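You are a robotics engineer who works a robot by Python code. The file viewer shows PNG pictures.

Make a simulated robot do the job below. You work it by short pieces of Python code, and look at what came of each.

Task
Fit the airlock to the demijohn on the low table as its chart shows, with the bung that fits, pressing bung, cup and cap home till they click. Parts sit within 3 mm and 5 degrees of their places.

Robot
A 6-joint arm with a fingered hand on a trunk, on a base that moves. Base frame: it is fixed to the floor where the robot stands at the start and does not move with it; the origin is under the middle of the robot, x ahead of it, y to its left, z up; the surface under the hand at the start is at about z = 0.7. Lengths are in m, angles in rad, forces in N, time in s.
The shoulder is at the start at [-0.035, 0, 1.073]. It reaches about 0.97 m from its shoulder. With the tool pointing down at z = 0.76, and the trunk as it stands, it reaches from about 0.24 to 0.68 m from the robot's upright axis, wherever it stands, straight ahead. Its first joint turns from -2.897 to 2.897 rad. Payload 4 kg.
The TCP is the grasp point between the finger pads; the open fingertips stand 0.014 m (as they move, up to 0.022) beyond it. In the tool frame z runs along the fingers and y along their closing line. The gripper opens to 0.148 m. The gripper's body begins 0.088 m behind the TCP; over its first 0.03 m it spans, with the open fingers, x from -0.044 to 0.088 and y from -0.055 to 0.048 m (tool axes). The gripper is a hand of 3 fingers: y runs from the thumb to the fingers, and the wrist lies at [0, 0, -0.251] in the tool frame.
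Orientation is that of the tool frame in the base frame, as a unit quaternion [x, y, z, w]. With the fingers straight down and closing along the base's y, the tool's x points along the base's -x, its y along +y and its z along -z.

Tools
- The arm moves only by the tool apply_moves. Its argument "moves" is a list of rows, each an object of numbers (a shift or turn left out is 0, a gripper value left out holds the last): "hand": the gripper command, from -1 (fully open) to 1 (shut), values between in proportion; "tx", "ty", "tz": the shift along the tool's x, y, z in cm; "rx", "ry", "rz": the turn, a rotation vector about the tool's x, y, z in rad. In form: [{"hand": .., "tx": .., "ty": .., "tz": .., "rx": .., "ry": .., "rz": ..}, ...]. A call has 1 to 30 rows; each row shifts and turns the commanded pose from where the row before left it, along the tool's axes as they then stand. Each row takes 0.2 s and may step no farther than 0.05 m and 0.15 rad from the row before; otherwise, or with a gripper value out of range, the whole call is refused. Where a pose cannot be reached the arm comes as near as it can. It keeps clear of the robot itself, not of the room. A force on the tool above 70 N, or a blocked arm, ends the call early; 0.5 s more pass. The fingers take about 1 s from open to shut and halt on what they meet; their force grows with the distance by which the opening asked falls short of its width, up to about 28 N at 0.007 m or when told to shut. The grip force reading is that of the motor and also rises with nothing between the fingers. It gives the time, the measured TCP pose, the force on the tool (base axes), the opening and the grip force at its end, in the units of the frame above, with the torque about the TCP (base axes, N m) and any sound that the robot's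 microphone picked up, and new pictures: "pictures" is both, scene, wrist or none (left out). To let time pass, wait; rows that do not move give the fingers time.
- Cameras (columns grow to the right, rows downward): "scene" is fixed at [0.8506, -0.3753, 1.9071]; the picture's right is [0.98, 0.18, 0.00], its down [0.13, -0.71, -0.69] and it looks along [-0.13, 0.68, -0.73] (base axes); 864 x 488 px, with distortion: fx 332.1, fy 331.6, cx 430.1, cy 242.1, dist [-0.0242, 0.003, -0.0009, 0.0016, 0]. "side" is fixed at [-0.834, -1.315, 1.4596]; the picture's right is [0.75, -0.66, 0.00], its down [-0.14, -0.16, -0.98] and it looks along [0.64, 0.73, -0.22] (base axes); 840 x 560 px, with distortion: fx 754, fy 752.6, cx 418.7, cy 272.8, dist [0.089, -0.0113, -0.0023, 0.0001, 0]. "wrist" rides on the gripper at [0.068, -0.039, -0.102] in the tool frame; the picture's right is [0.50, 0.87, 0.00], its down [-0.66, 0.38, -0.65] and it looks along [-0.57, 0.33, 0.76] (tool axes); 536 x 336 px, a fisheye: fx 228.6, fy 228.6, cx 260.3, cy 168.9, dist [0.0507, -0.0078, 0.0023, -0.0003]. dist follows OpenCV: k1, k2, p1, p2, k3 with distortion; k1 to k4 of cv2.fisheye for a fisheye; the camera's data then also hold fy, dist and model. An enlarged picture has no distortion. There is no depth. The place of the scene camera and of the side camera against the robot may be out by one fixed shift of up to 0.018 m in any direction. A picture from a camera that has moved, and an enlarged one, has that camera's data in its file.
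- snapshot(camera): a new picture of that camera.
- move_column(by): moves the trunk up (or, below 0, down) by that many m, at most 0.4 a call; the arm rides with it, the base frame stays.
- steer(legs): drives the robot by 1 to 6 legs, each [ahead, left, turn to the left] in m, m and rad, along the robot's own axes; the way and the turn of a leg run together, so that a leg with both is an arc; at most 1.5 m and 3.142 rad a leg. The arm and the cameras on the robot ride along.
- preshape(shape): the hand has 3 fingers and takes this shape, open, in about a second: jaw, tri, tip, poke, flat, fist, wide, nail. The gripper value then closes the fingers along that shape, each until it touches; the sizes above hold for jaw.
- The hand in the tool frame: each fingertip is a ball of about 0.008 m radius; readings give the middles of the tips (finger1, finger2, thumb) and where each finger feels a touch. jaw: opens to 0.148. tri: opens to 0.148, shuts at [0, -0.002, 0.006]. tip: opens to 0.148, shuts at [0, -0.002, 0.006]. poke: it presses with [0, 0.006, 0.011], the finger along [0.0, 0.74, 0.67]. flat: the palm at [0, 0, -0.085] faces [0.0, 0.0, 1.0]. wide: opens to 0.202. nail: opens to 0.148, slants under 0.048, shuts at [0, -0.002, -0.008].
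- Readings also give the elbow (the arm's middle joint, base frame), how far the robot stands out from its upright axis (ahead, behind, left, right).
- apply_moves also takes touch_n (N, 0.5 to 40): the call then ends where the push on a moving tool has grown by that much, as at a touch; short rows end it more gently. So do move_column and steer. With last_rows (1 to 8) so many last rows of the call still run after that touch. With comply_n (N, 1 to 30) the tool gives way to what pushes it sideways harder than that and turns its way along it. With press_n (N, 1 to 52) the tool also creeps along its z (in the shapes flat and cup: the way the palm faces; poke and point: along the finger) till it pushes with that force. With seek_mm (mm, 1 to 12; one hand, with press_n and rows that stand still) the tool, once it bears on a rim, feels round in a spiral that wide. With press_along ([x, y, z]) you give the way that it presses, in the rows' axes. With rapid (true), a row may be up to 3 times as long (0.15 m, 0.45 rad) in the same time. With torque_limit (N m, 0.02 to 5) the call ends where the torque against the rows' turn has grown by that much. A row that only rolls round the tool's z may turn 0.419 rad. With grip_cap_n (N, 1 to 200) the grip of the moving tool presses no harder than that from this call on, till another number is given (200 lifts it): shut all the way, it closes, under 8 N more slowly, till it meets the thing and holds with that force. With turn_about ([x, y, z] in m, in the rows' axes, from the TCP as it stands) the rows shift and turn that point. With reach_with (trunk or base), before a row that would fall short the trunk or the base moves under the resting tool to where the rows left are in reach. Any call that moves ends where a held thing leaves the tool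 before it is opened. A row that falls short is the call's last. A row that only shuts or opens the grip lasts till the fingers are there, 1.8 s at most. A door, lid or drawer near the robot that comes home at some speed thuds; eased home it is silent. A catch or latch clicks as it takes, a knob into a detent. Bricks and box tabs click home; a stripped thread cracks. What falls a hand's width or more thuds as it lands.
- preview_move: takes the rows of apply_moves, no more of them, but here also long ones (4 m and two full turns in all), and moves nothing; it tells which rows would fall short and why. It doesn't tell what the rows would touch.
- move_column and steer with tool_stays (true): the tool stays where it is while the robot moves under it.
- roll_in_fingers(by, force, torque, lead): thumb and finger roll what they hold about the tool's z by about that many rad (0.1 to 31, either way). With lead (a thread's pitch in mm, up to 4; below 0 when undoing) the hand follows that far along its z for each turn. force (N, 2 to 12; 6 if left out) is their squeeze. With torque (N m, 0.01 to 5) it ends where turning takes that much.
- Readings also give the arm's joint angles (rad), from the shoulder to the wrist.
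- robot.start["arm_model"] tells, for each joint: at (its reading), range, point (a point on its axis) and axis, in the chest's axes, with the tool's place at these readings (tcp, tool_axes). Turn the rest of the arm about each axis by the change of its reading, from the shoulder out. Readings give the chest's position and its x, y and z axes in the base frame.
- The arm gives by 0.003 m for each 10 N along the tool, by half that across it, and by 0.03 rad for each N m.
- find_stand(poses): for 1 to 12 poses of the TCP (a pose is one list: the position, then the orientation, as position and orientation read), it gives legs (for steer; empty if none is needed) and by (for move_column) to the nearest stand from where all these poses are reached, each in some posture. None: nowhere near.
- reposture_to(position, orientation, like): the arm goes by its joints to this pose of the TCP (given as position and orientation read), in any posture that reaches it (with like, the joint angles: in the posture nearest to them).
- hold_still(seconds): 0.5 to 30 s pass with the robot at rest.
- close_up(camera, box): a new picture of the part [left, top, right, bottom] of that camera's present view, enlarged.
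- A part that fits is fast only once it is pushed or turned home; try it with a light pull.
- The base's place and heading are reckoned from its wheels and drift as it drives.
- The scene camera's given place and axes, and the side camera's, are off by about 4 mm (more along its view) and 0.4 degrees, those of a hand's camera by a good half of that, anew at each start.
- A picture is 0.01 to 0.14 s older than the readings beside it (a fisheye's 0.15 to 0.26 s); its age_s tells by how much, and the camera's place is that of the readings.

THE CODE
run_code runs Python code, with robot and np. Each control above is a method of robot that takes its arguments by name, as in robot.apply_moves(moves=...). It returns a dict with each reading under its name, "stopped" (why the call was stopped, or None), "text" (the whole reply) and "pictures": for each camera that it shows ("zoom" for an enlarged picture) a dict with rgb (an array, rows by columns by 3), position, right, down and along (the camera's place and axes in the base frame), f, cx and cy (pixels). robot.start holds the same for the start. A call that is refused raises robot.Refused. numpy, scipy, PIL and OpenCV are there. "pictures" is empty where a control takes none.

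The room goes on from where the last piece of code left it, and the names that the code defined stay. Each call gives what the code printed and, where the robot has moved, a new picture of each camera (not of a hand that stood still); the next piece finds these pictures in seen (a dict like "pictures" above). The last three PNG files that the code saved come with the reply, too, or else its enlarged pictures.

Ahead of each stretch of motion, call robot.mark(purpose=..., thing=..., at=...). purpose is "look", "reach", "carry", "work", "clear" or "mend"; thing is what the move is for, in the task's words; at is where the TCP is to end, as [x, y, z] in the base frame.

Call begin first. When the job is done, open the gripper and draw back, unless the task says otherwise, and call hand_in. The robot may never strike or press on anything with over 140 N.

Request:
begin()

```text
The code runs in /workdir/runs/start0.
clock: 0.0
position: [0.4374, 0.0346, 1.0805]
orientation: [0.0, 1.0, 0.0, 0.0]
force: [0.2, 0.4, -0.3]
moment: [0.01, 0.04, 0.0]
grip_width: 0.1479
gripper_force: 0.1
shape: jaw
fingertips: [[0.0708, 0.0412, 0.0055], [-0.0711, 0.0411, 0.0063], [-0.0001, -0.0823, 0.0063]]
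joint angles: [-0.084, 0.108, 0.0, 1.669, -0.016, 1.197, -1.484]
elbow: [0.1022, 0.0079, 1.4211]
trunk travel left (down, up): [-0.225, 0.092]
robot x, y, heading: [-0.0015, 0.0021, 0.003]
stands out: [0.521, 0.302, 0.347, 0.26]
chest position: [-0.066, 0.0005, 1.0774]
chest axes: [[0.9857, 0.0, -0.1686], [0.0, 1.0, 0.0], [0.1686, 0.0, 0.9857]]
at 0 s; pictures: scene, wrist, side
```

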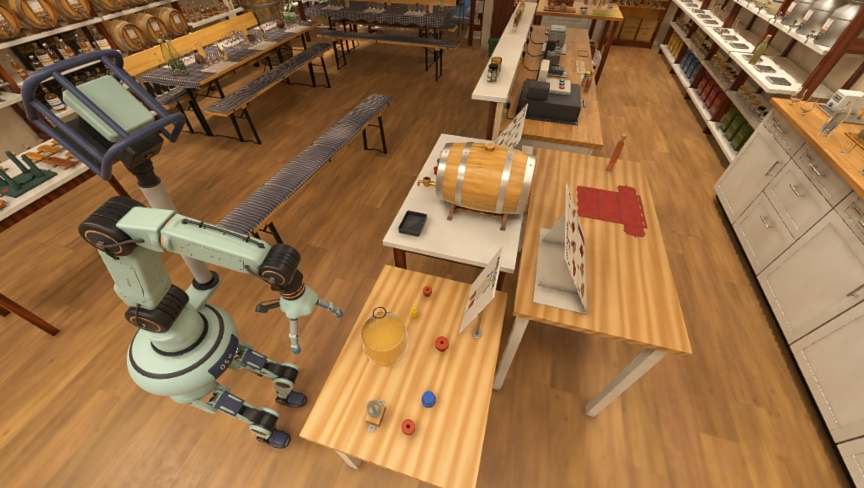

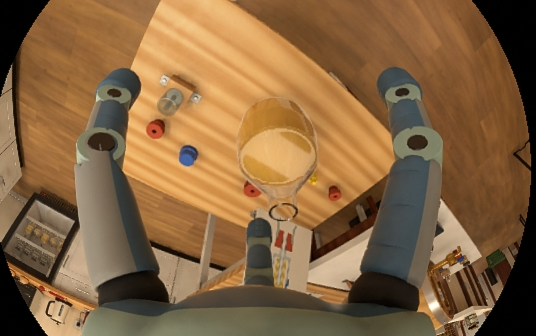

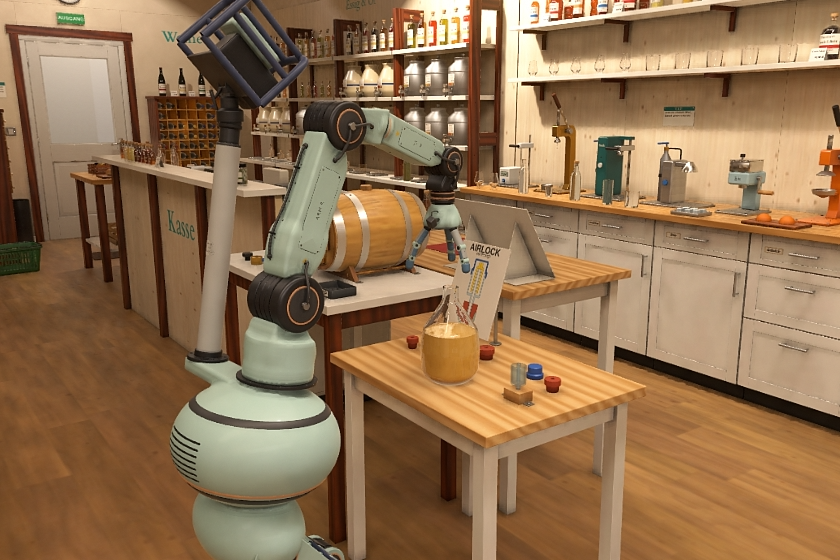

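```python
from PIL import Image
import cv2
print(robot.start.keys())
print(robot.start['arm_model'])
for k,v in robot.start['pictures'].items():
    print(k,{a:b for a,b in v.items() if a!='rgb'})
r=robot.close_up(camera='side',box=[440,230,530,350])
print(r['text'])
z=r['pictures']['zoom']; print({a:b for a,b in z.items() if a!='rgb'}, z['rgb'].shape)
r=robot.close_up(camera='side',box=[390,270,580,420])
r=robot.close_up(camera='scene',box=[340,240,520,450])
```

```text
dict_keys(['stopped', 'text', 'clock', 'position', 'orientation', 'force', 'moment', 'grip_width', 'gripper_force', 'shape', 'fingertips', 'joint angles', 'elbow', 'trunk travel left (down, up)', 'robot x, y, heading', 'stands out', 'chest position', 'chest axes', 'pictures', 'arm_model'])
{'at': [-0.08378, 0.10751, 0.0, 1.66853, -0.01518, 1.19642, -1.48283], 'range': [[-2.86234, 2.86234], [-1.46608, 2.05949], [0.0, 0.0], [0.03491, 2.56563], [-2.86234, 2.86234], [-2.00713, 2.00713], [-3.00197, 3.00197]], 'point': [[0.03, 0.0, -0.1675], [0.03, 0.0, 0.0], [0.042, 0.001, 0.1117], [0.1077, 0.0065, 0.3682], [0.2233, 0.0162, 0.3828], [0.4526, 0.0355, 0.3349], [0.4644, 0.0355, 0.2659]], 'axis': [[0.0, 0.0, -1.0], [-0.0836, 0.9965, 0.0], [0.0, 0.0, 0.0], [-0.0836, 0.9965, 0.0], [0.9756, 0.0819, -0.2039], [-0.0867, 0.9961, -0.0148], [0.1688, 0.0, -0.9856]], 'slides': [False, False, False, False, False, False, False], 'tcp': [0.4949, 0.0355, 0.0878], 'tool_axes': [[-0.9856, 0.0, -0.1688], [0.0, 1.0, 0.0], [0.1688, 0.0, -0.9856]]}
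scene {'position': array([ 0.8506, -0.3753,  1.9071]), 'right': array([0.9831, 0.1828, 0.    ]), 'down': array([ 0.1327, -0.7138, -0.6877]), 'along': array([-0.1257,  0.6761, -0.726 ]), 'f': 332.1, 'cx': 430.1, 'cy': 242.1, 'fy': 331.6, 'dist': array([-0.0242,  0.003 , -0.0009,  0.0016,  0.    ]), 'model': 'radial', 'age_s': 0.128}
wrist {'position': array([ 0.3696, -0.0027,  1.1837]), 'right': array([-0.4995,  0.8663, -0.0009]), 'down': array([0.6547, 0.3782, 0.6545]), 'along': array([ 0.5673,  0.3263, -0.7561]), 'f': 228.6, 'cx': 260.3, 'cy': 168.9, 'fy': 228.6, 'dist': array([ 0.0507, -0.0078,  0.0023, -0.0003]), 'model': 'fisheye', 'age_s': 0.176}
side {'position': array([-0.834 , -1.315 ,  1.4596]), 'right': array([ 0.7522, -0.6589,  0.    ]), 'down': array([-0.1428, -0.163 , -0.9762]), 'along': array([ 0.6433,  0.7343, -0.2167]), 'f': 754.0, 'cx': 418.7, 'cy': 272.8, 'fy': 752.6, 'dist': array([ 0.089 , -0.0113, -0.0023,  0.0001,  0.    ]), 'model': 'radial', 'age_s': 0.131}
4.70 times; it has an f, cx and cy of its own
{'position': array([-0.834 , -1.315 ,  1.4596]), 'right': array([ 0.7522, -0.6589,  0.    ]), 'down': array([-0.1428, -0.163 , -0.9762]), 'along': array([ 0.6433,  0.7343, -0.2167]), 'f': 3540.7, 'cx': 109.0, 'cy': 200.9, 'age_s': 0.131} (564, 840, 3)
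at 0 s; pictures: 002_zoom.png, 003_zoom.png, 004_zoom.png
```

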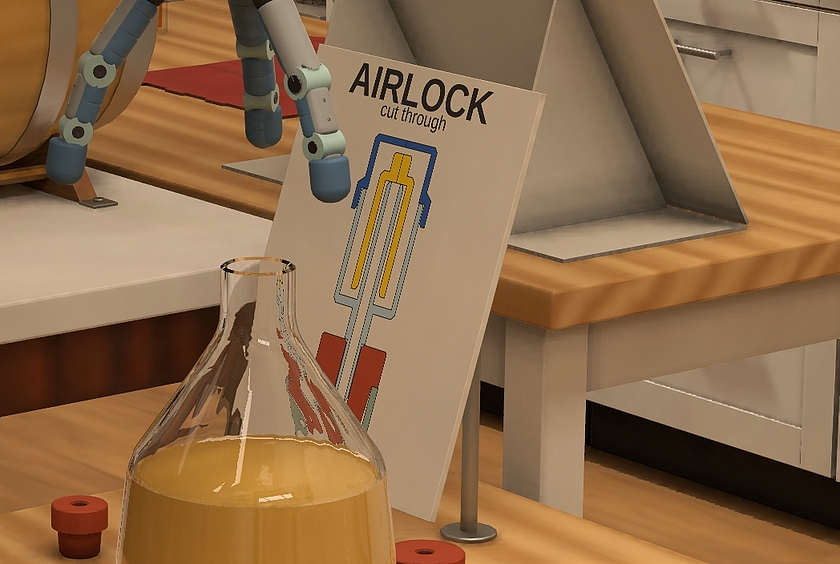

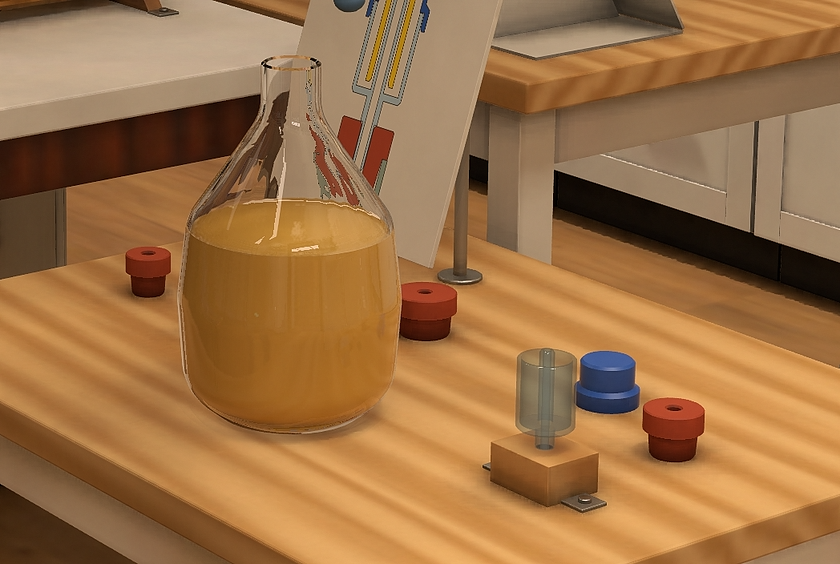

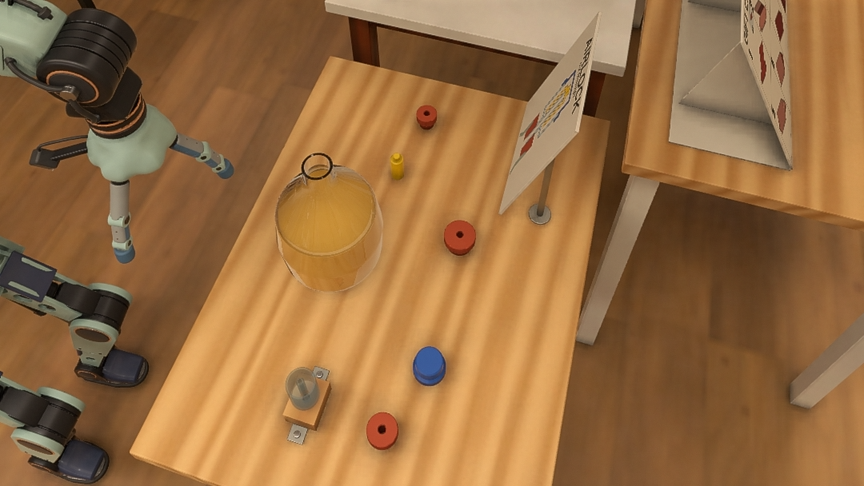

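```python
Z={}
def cu(name,cam,box,save=True,scale=1):
    r=robot.close_up(camera=cam,box=box)
    z=r['pictures']['zoom']; Z[name]=z
    print(name,r['text'],z['f'],z['cx'],z['cy'],z['rgb'].shape)
    if save:
        im=Image.fromarray(z['rgb'])
        if scale!=1: im=im.resize((int(im.width*scale),int(im.height*scale)),Image.LANCZOS)
        im.save(name+'.png')
    return z
cu('chart','side',[435,245,515,335],scale=1.5)
cu('s_parts','side',[470,335,590,415],scale=1.5)
cu('s_neck','side',[390,275,510,365],scale=1.5)
```

```text
chart 6.26 times; it has an f, cx and cy of its own 4723.0 67.7 174.1 (564, 840, 3)
s_parts 7.04 times; it has an f, cx and cy of its own 5306.6 -360.1 -436.7 (564, 840, 3)
s_neck 6.26 times; it has an f, cx and cy of its own 4718.7 224.2 -13.8 (564, 840, 3)
at 0 s; pictures: chart.png, s_parts.png, s_neck.png
```

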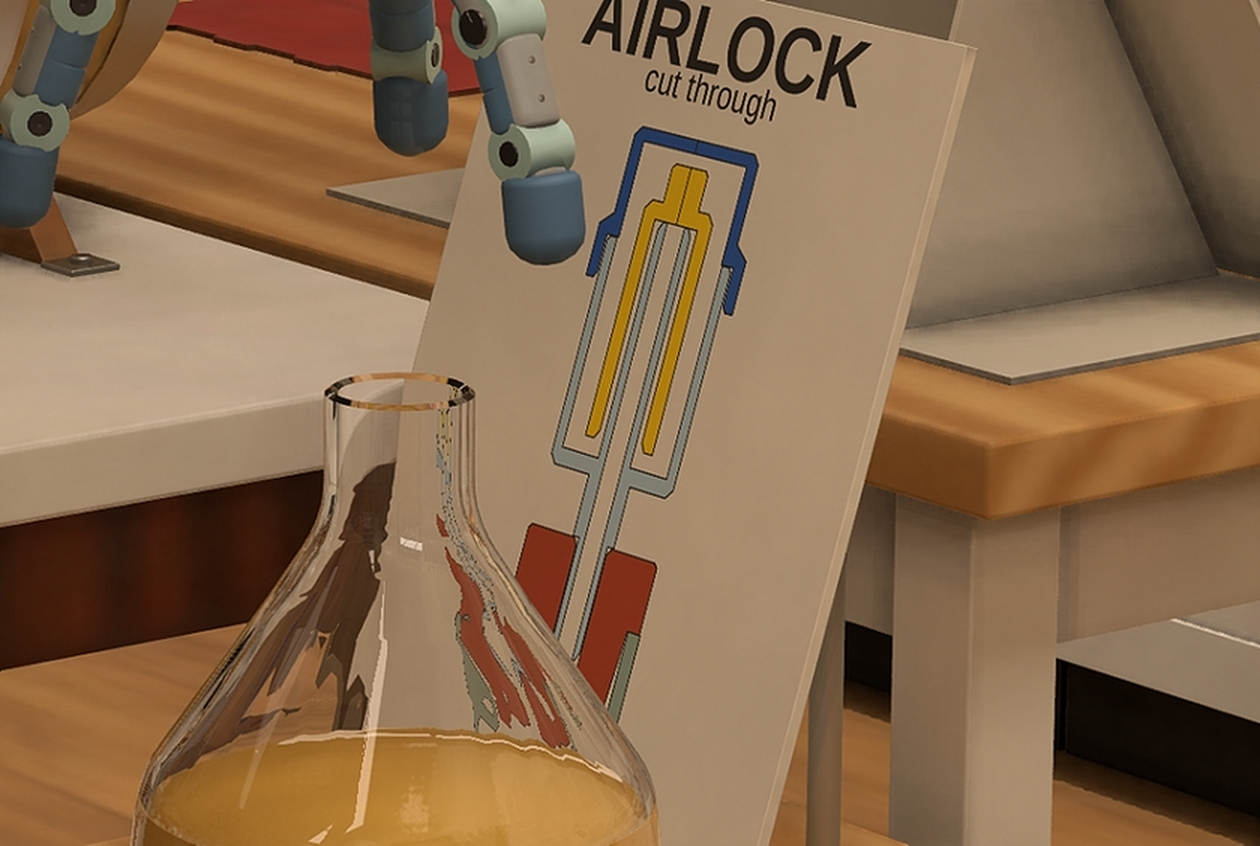

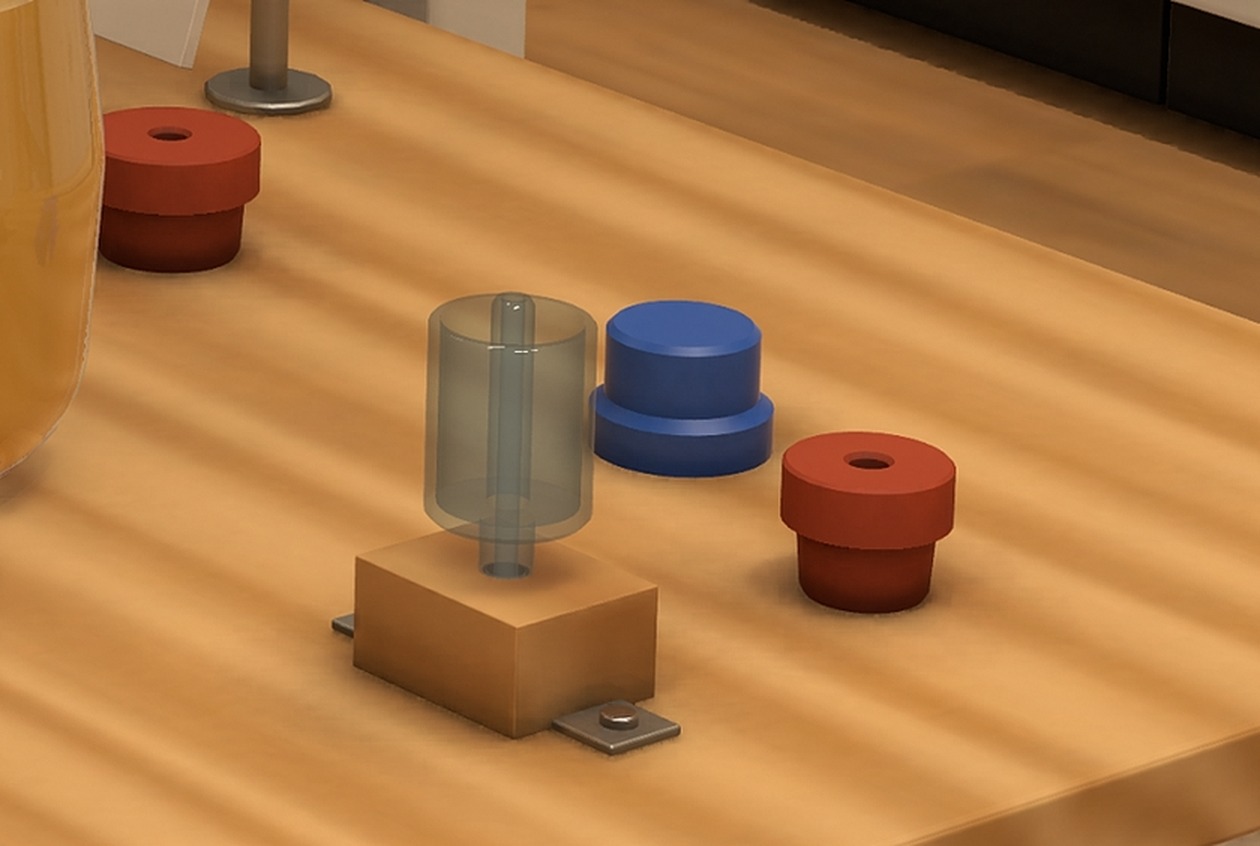

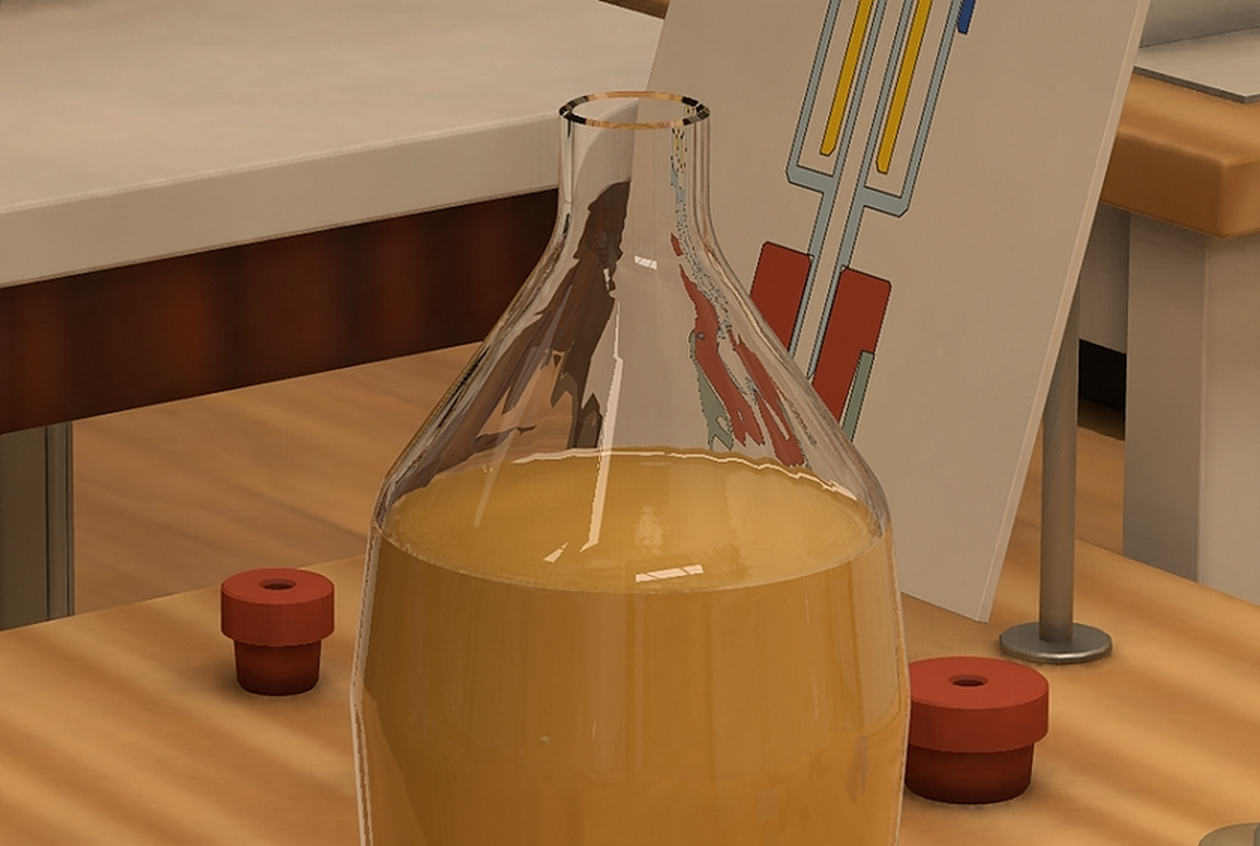

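```python
cu('c_neck','scene',[345,275,475,365],scale=1.5)
cu('c_parts','scene',[345,365,475,445],scale=1.5)
cu('w_all','wrist',[130,60,360,230],scale=1.5)
```

```text
c_neck 5.35 times; it has an f, cx and cy of its own 1775.8 540.8 -176.5 (486, 864, 3)
c_parts 5.91 times; it has an f, cx and cy of its own 1963.1 554.0 -730.7 (486, 864, 3)
w_all 1.99 times; it has an f, cx and cy of its own 455.9 309.7 328.5 (536, 536, 3)
at 0 s; pictures: c_neck.png, c_parts.png, w_all.png
```

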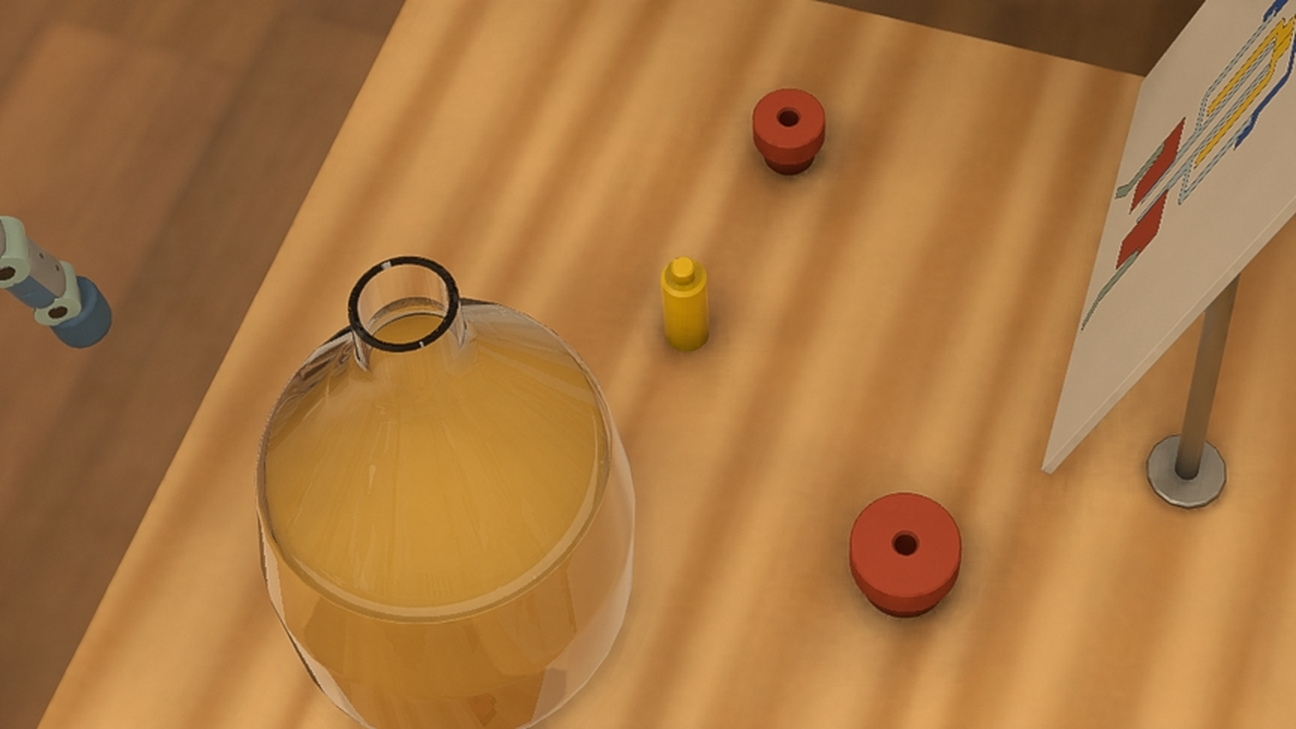

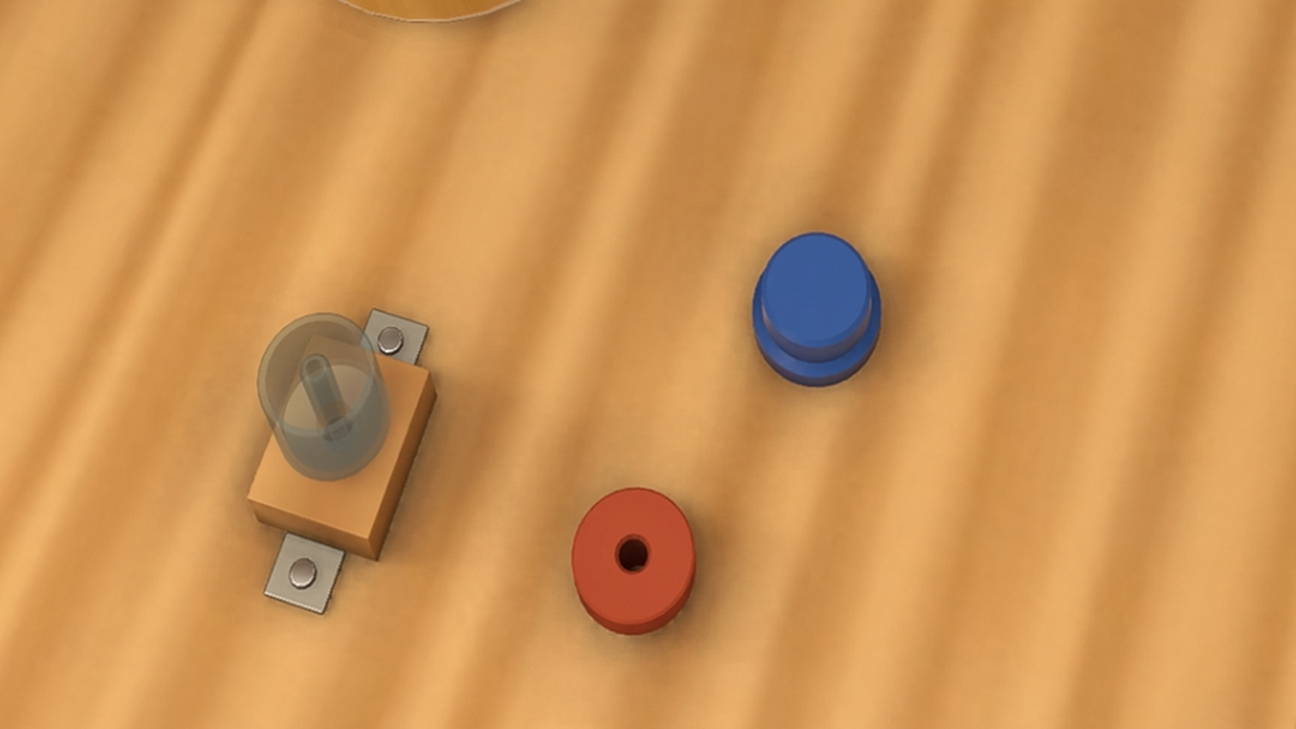

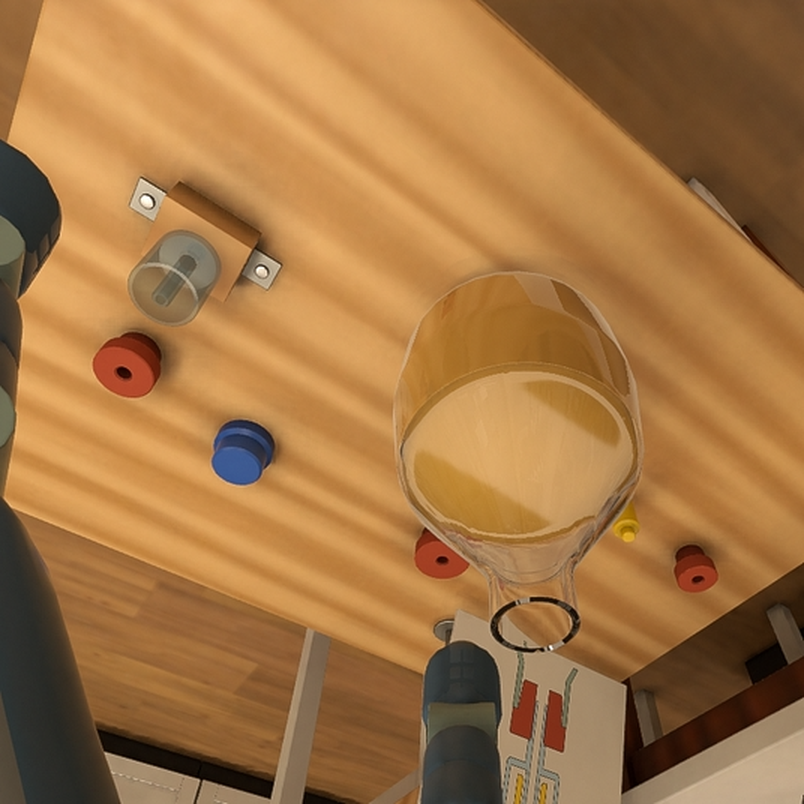

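```python
from scipy.spatial.transform import Rotation as Rot
from scipy.optimize import least_squares
def ray(z,u,v,s=1.0):
    u=(u+0.5)/s-0.5; v=(v+0.5)/s-0.5
    d=np.array(z['along'])+np.array(z['right'])*(u-z['cx'])/z['f']+np.array(z['down'])*(v-z['cy'])/z['f']
    return np.array(z['position']),d/np.linalg.norm(d)
def proj(z,P,s=1.0):
    P=np.asarray(P,float); d=P-np.array(z['position'])
    w=d@np.array(z['along'])
    u=z['cx']+z['f']*(d@np.array(z['right']))/w; v=z['cy']+z['f']*(d@np.array(z['down']))/w
    return np.stack([(u+0.5)*s-0.5,(v+0.5)*s-0.5],-1)
def tri(rays):
    A=np.zeros((3,3));b=np.zeros(3)
    for o,d in rays:
        M=np.eye(3)-np.outer(d,d);A+=M;b+=M@o
    P=np.linalg.solve(A,b)
    return P,[np.round(1000*np.linalg.norm((np.eye(3)-np.outer(d,d))@(P-o)),1) for o,d in rays]
def onz(z,u,v,h,s=1.0):
    o,d=ray(z,u,v,s); return o+d*(h-o[2])/d[2]
print({a:b for a,b in Z['w_all'].items() if a!='rgb'})
obs={'neck':[('s_neck',635,110),('c_neck',404,303.5),('w_all',535,624)],
'bS':[('s_neck',277,584),('c_neck',788,117),('w_all',697,579)],
'bL':[('s_neck',968,680),('c_neck',905,543),('w_all',442,560)],
'bM':[('s_parts',868,460),('c_parts',632,553),('w_all',123,373)],
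'cap':[('s_parts',684,323),('c_parts',816,290),('w_all',237,464)],
'cup':[('s_parts',513,320),('c_parts',318,375),('w_all',163,292)],
'bell':[('c_neck',682,266),('w_all',628,534)],
'screw':[('s_parts',619,711),('c_parts',302,573),('w_all',147,201)],
'screw2':[('c_parts',390,339),('w_all',262,271)]}
for k,o in obs.items():
    P,e=tri([ray(Z[n],u,v,1.5) for n,u,v in o]); print(k,P.round(4),e)
    if len(o)==3:
        P,e=tri([ray(Z[n],u,v,1.5) for n,u,v in o[:2]]); print('    fixed only',P.round(4),e)
```

```text
{'position': array([ 0.3696, -0.0027,  1.1837]), 'right': array([-0.4995,  0.8663, -0.0009]), 'down': array([0.6547, 0.3782, 0.6545]), 'along': array([ 0.5673,  0.3263, -0.7561]), 'f': 455.9, 'cx': 309.7, 'cy': 328.5, 'age_s': 0.176}
neck [0.5832 0.162  0.9676] [np.float64(4.4), np.float64(2.9), np.float64(4.3)]
    fixed only [0.5813 0.1627 0.9647] [np.float64(2.5), np.float64(2.5)]
bS [0.6861 0.4438 0.7318] [np.float64(4.8), np.float64(2.8), np.float64(4.4)]
    fixed only [0.6841 0.4451 0.7296] [np.float64(3.0), np.float64(3.0)]
bL [0.7862 0.2137 0.7332] [np.float64(4.3), np.float64(3.1), np.float64(3.9)]
    fixed only [0.7848 0.2143 0.7307] [np.float64(3.0), np.float64(3.0)]
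bM [ 0.7266 -0.0926  0.7338] [np.float64(4.5), np.float64(3.8), np.float64(4.7)]
    fixed only [ 0.7241 -0.0932  0.7315] [np.float64(3.1), np.float64(3.1)]
cap [0.7733 0.0088 0.7316] [np.float64(3.9), np.float64(4.1), np.float64(2.8)]
    fixed only [0.772  0.0083 0.7303] [np.float64(3.6), np.float64(3.6)]
cup [ 0.6103 -0.0718  0.7927] [np.float64(4.5), np.float64(3.6), np.float64(4.1)]
    fixed only [ 0.6078 -0.0722  0.7909] [np.float64(3.2), np.float64(3.2)]
bell [0.6554 0.3221 0.7629] [np.float64(1.1), np.float64(1.1)]
screw [ 0.6062 -0.1136  0.7027] [np.float64(4.5), np.float64(4.0), np.float64(4.5)]
    fixed only [ 0.6032 -0.1145  0.7014] [np.float64(3.3), np.float64(3.3)]
screw2 [ 0.616  -0.0318  0.7062] [np.float64(3.1), np.float64(3.1)]
at 0 s; pictures: none, as the robot has not moved
```

```python
S0=robot.start['pictures']
def rayfull(c,u,v):
    K=np.array([[c['f'],0,c['cx']],[0,c.get('fy',c['f']),c['cy']],[0,0,1]])
    p=np.array([[[u,v]]],float)
    if c.get('model')=='fisheye': n=cv2.fisheye.undistortPoints(p,K,np.array(c['dist']))[0,0]
    else: n=cv2.undistortPoints(p,K,np.array(c['dist']))[0,0]
    d=c['along']+c['right']*n[0]+c['down']*n[1]
    return np.array(c['position']),d/np.linalg.norm(d)
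def onzf(c,u,v,h):
    o,d=rayfull(c,u,v); return o+d*(h-o[2])/d[2]
for p in [(386,265),(301,433),(507,293),(476,487)]:
    print('table',onzf(S0['scene'],*p,0.697).round(3))
for p in [(331,354),(486,437),(646,387)]:
    print('table side',onzf(S0['side'],*p,0.697).round(3))
for p in [(306,400),(290,440)]:
    print('foot',onzf(S0['scene'],*p,0.03).round(3))
print('chart corner',tri([rayfull(S0['scene'],502,247),rayfull(S0['side'],464,240)]))
print('chart corner',tri([rayfull(S0['scene'],495,297),rayfull(S0['side'],511,250)]))
print('chart corner',tri([ray(Z['c_neck'],1046,472,1.5),ray(Z['s_neck'],983,621,1.5)]))
q=[0,1,0,0]
poses=[[0.727,-0.093,0.725]+q,[0.773,0.009,0.725]+q,[0.655,0.322,0.75]+q,[0.583,0.162,1.14]+q,[0.61,-0.072,0.77]+q,[0.773,0.009,1.0]+q,[0.655,0.322,1.12]+q]
print(robot.find_stand(poses=poses))
cu('robot1','scene',[100,250,420,480],scale=1.3)
cu('robot2','side',[130,300,560,560],scale=1.3)
```

```text
table [0.464 0.567 0.697]
table [ 0.382 -0.175  0.697]
table [1.029 0.51  0.697]
table [ 0.958 -0.213  0.697]
table side [0.447 0.564 0.697]
table side [ 0.373 -0.177  0.697]
table side [ 0.941 -0.24   0.697]
foot [0.081 0.092 0.03 ]
foot [ 0.083 -0.105  0.03 ]
chart corner (array([0.95753693, 0.49016793, 1.00857637]), [np.float64(4.1), np.float64(4.1)])
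chart corner (array([0.94350683, 0.2636067 , 1.00841664]), [np.float64(3.8), np.float64(3.8)])
chart corner (array([0.8458572 , 0.26568762, 0.7257464 ]), [np.float64(3.0), np.float64(3.0)])
{'stopped': None, 'text': 'legs: [[0.3, 0.225, 0.0]]\nby: 0.0', 'legs': [[0.3, 0.225, 0.0]], 'by': 0.0, 'pictures': {}}
robot1 2.03 times; it has an f, cx and cy of its own 673.8 790.5 -16.1 (486, 864, 3)
robot2 1.97 times; it has an f, cx and cy of its own 1486.8 562.2 1.4 (564, 840, 3)
at 0 s; pictures: scene, wrist, side, robot1.png, robot2.png
```

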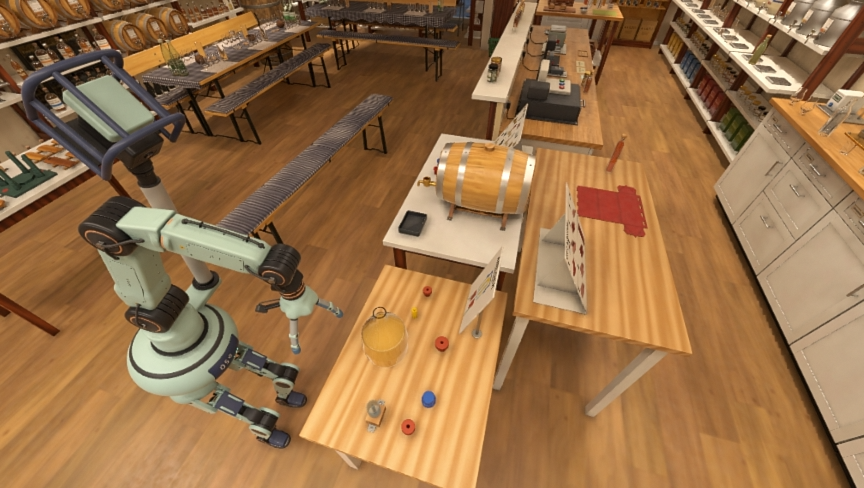

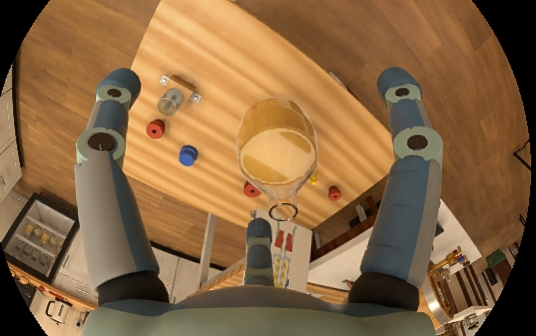

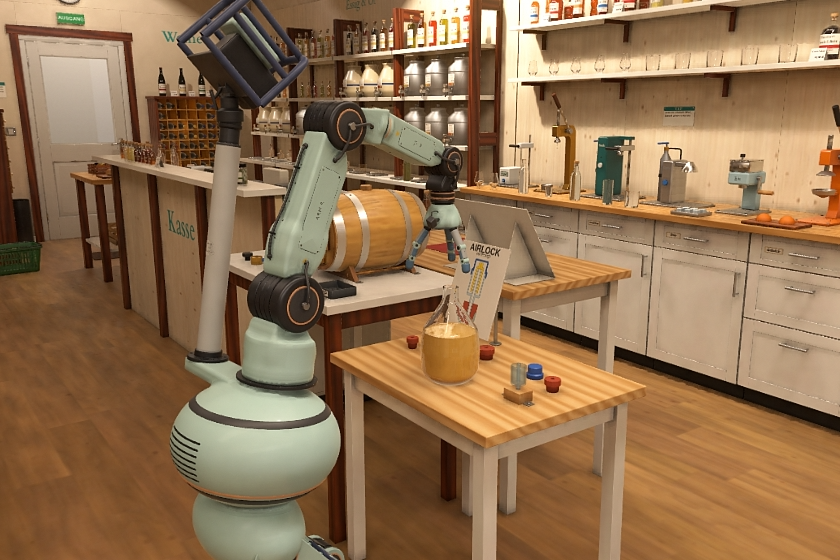

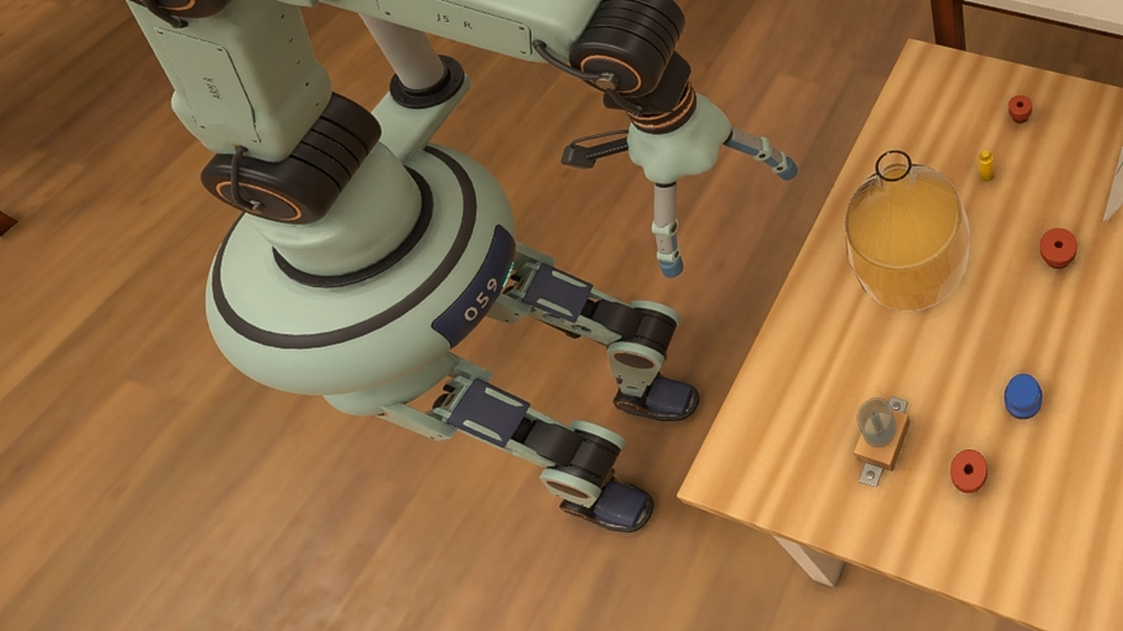

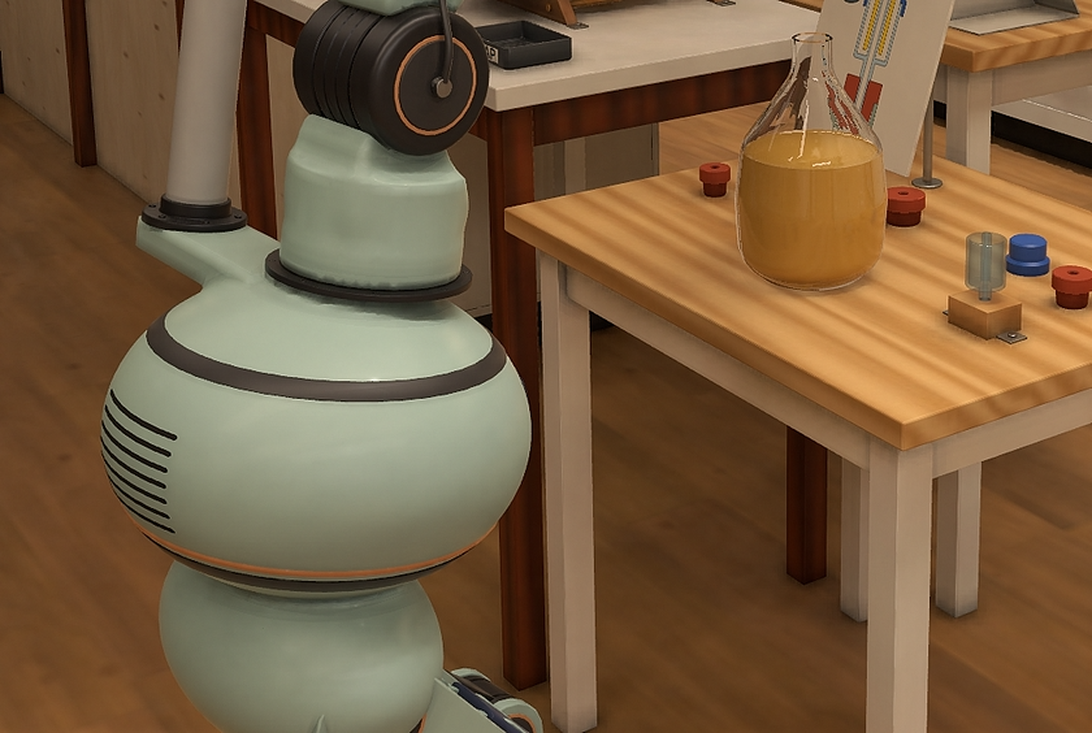

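```python
cu('chart2','side',[440,235,520,345],save=False)
A=np.array([0.9575,0.4902,1.0085]);B=np.array([0.9435,0.2636,1.0085]);C=np.array([0.8459,0.2657,0.7257])
ex=(B-A)/np.linalg.norm(B-A); ey=C-B; ey-=ex*(ey@ex); ey/=np.linalg.norm(ey)
print(ex,ey)
res=0.0002
us=np.arange(0.03,0.2,res); vs=np.arange(0.04,0.29,res)
U,V=np.meshgrid(us,vs)
P=A+U[...,None]*ex+V[...,None]*ey
uv=proj(Z['chart'],P).astype(np.float32)
im=cv2.remap(Z['chart']['rgb'],uv[...,0],uv[...,1],cv2.INTER_CUBIC)
Image.fromarray(im).save('rect.png')
cu('wchart','wrist',[255,205,315,290],scale=2)
```

```text
chart2 5.12 times; it has an f, cx and cy of its own 3861.1 106.4 193.8 (564, 840, 3)
[-0.0616653  -0.99809688  0.        ] [-0.32544934  0.0201072  -0.94534567]
wchart 5.48 times; it has an f, cx and cy of its own 1252.9 117.5 -199.6 (536, 536, 3)
at 0 s; pictures: rect.png, wchart.png
```

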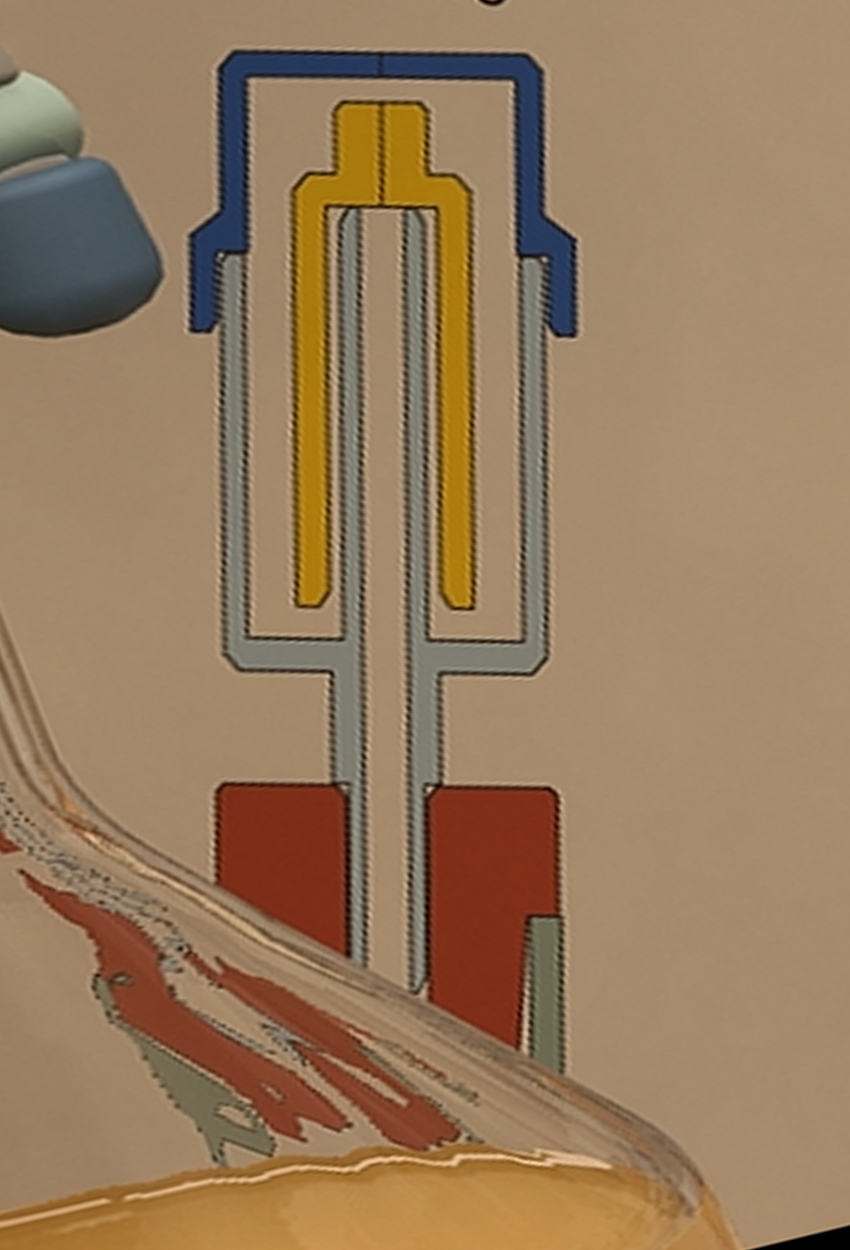

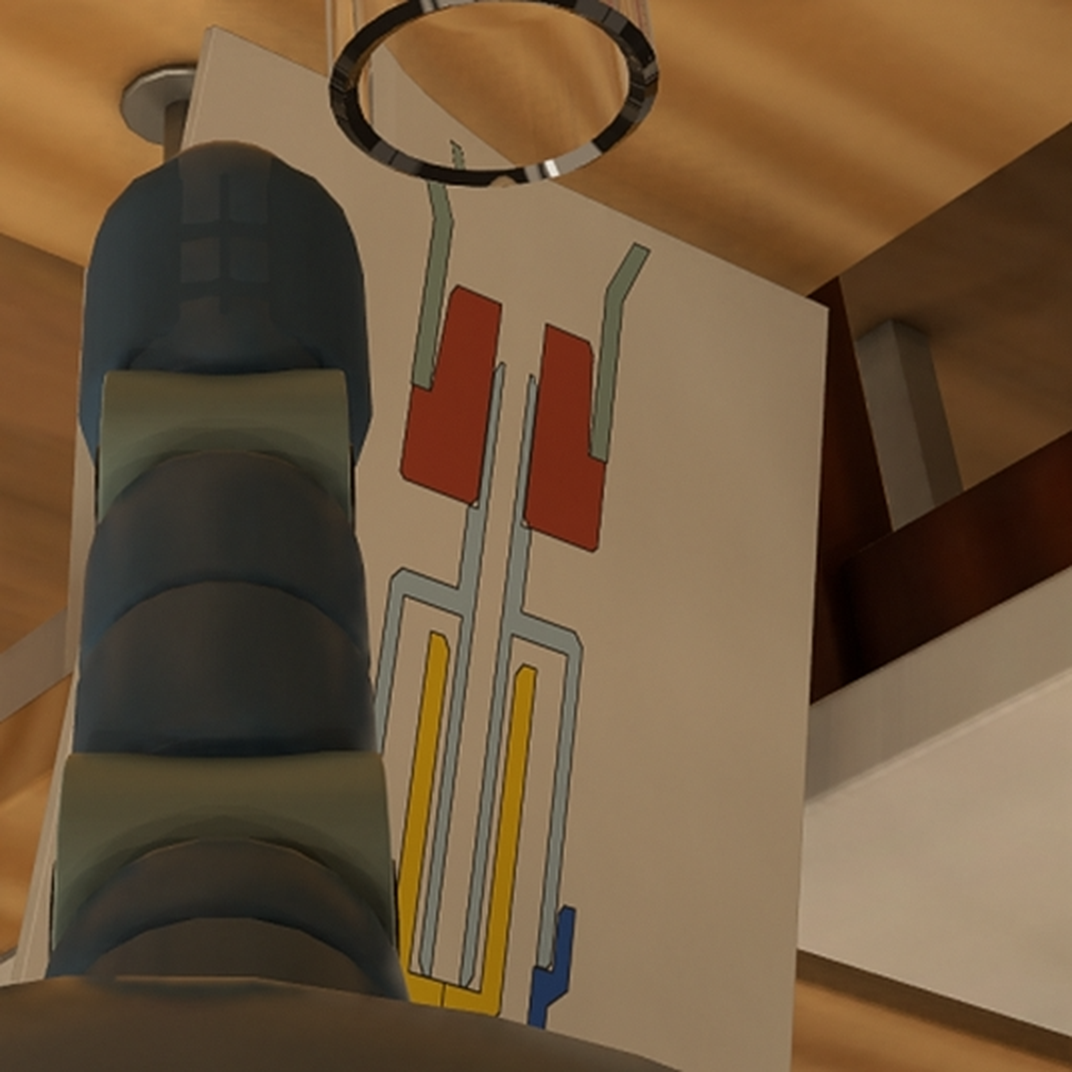

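```python
robot.mark(purpose='reach',thing='bung that fits',at=[0.727,-0.093,0.732])
r=robot.steer(legs=[[0.18,0.07,0.0]])
print(r['text'])
last=r
```

```text
clock: 1.4
position: [0.6201, 0.1053, 1.0803]
orientation: [0.0, 1.0, -0.001, -0.002]
force: [0.4, -0.2, -0.9]
moment: [-0.02, 0.03, 0.02]
grip_width: 0.1479
gripper_force: 0.0
shape: jaw
fingertips: [[0.0708, 0.0412, 0.0055], [-0.0711, 0.0411, 0.0063], [-0.0001, -0.0823, 0.0063]]
joint angles: [-0.084, 0.108, 0.0, 1.667, -0.016, 1.197, -1.482]
elbow: [0.285, 0.0761, 1.4197]
trunk travel left (down, up): [-0.225, 0.092]
robot x, y, heading: [0.1785, 0.0728, 0.005]
stands out: [0.524, 0.301, 0.348, 0.26]
chest position: [0.1172, 0.0708, 1.0775]
chest axes: [[0.9852, -0.0022, -0.1715], [0.0021, 1.0, -0.0009], [0.1715, 0.0005, 0.9852]]
at 1 s; pictures: scene, wrist, side
```

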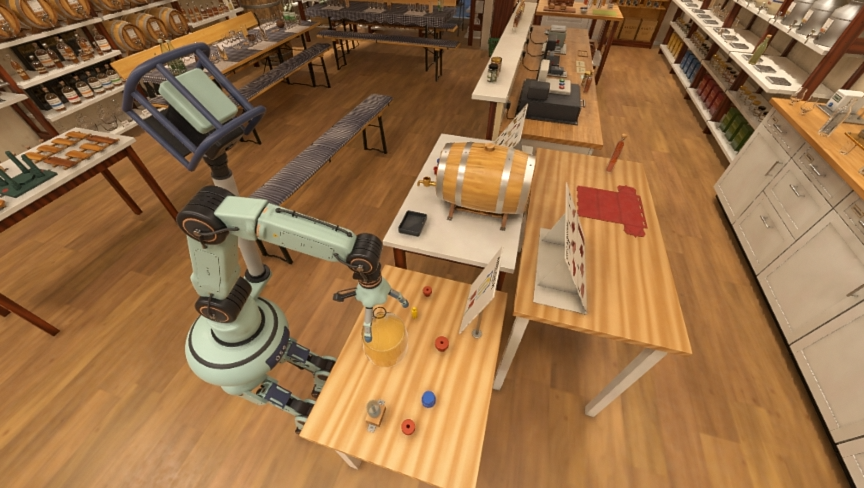

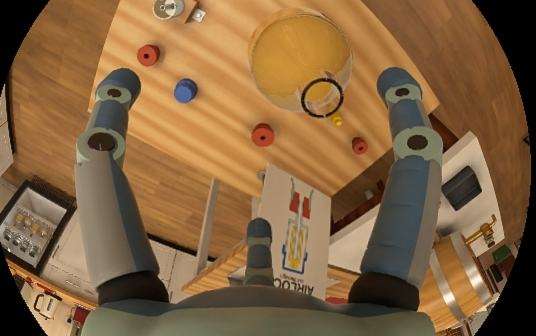

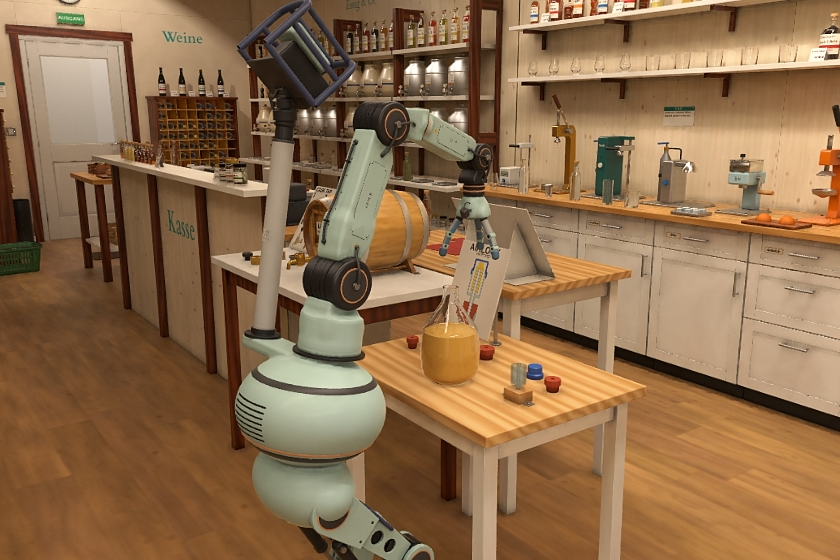

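```python
POSE={}
def cuw(name,box,scale=2):
    z=cu(name,'wrist',box,scale=scale); POSE[name]=(np.array(last['position']),np.array(last['orientation'])); print({a:b for a,b in z.items() if a!='rgb'}); return z
cuw('w1_neck',[290,70,380,160])
cuw('w1_parts',[125,0,235,110])
cuw('w1_L',[225,95,315,185])
```

```text
w1_neck 4.94 times; it has an f, cx and cy of its own 1129.9 -147.6 572.2 (536, 536, 3)
{'position': array([0.5524, 0.0668, 1.1828]), 'right': array([-4.978e-01,  8.672e-01, -4.000e-04]), 'down': array([0.6588, 0.3785, 0.6502]), 'along': array([ 0.5641,  0.3234, -0.7597]), 'f': 1129.9, 'cx': -147.6, 'cy': 572.2, 'age_s': 0.181}
w1_parts 3.15 times; it has an f, cx and cy of its own 719.8 599.4 725.7 (536, 536, 3)
{'position': array([0.5524, 0.0668, 1.1828]), 'right': array([-4.978e-01,  8.672e-01, -4.000e-04]), 'down': array([0.6588, 0.3785, 0.6502]), 'along': array([ 0.5641,  0.3234, -0.7597]), 'f': 719.8, 'cx': 599.4, 'cy': 725.7, 'age_s': 0.181}
w1_L 5.70 times; it has an f, cx and cy of its own 1304.1 208.9 442.2 (536, 536, 3)
{'position': array([0.5524, 0.0668, 1.1828]), 'right': array([-4.978e-01,  8.672e-01, -4.000e-04]), 'down': array([0.6588, 0.3785, 0.6502]), 'along': array([ 0.5641,  0.3234, -0.7597]), 'f': 1304.1, 'cx': 208.9, 'cy': 442.2, 'age_s': 0.181}
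at 1 s; pictures: w1_neck.png, w1_parts.png, w1_L.png
```

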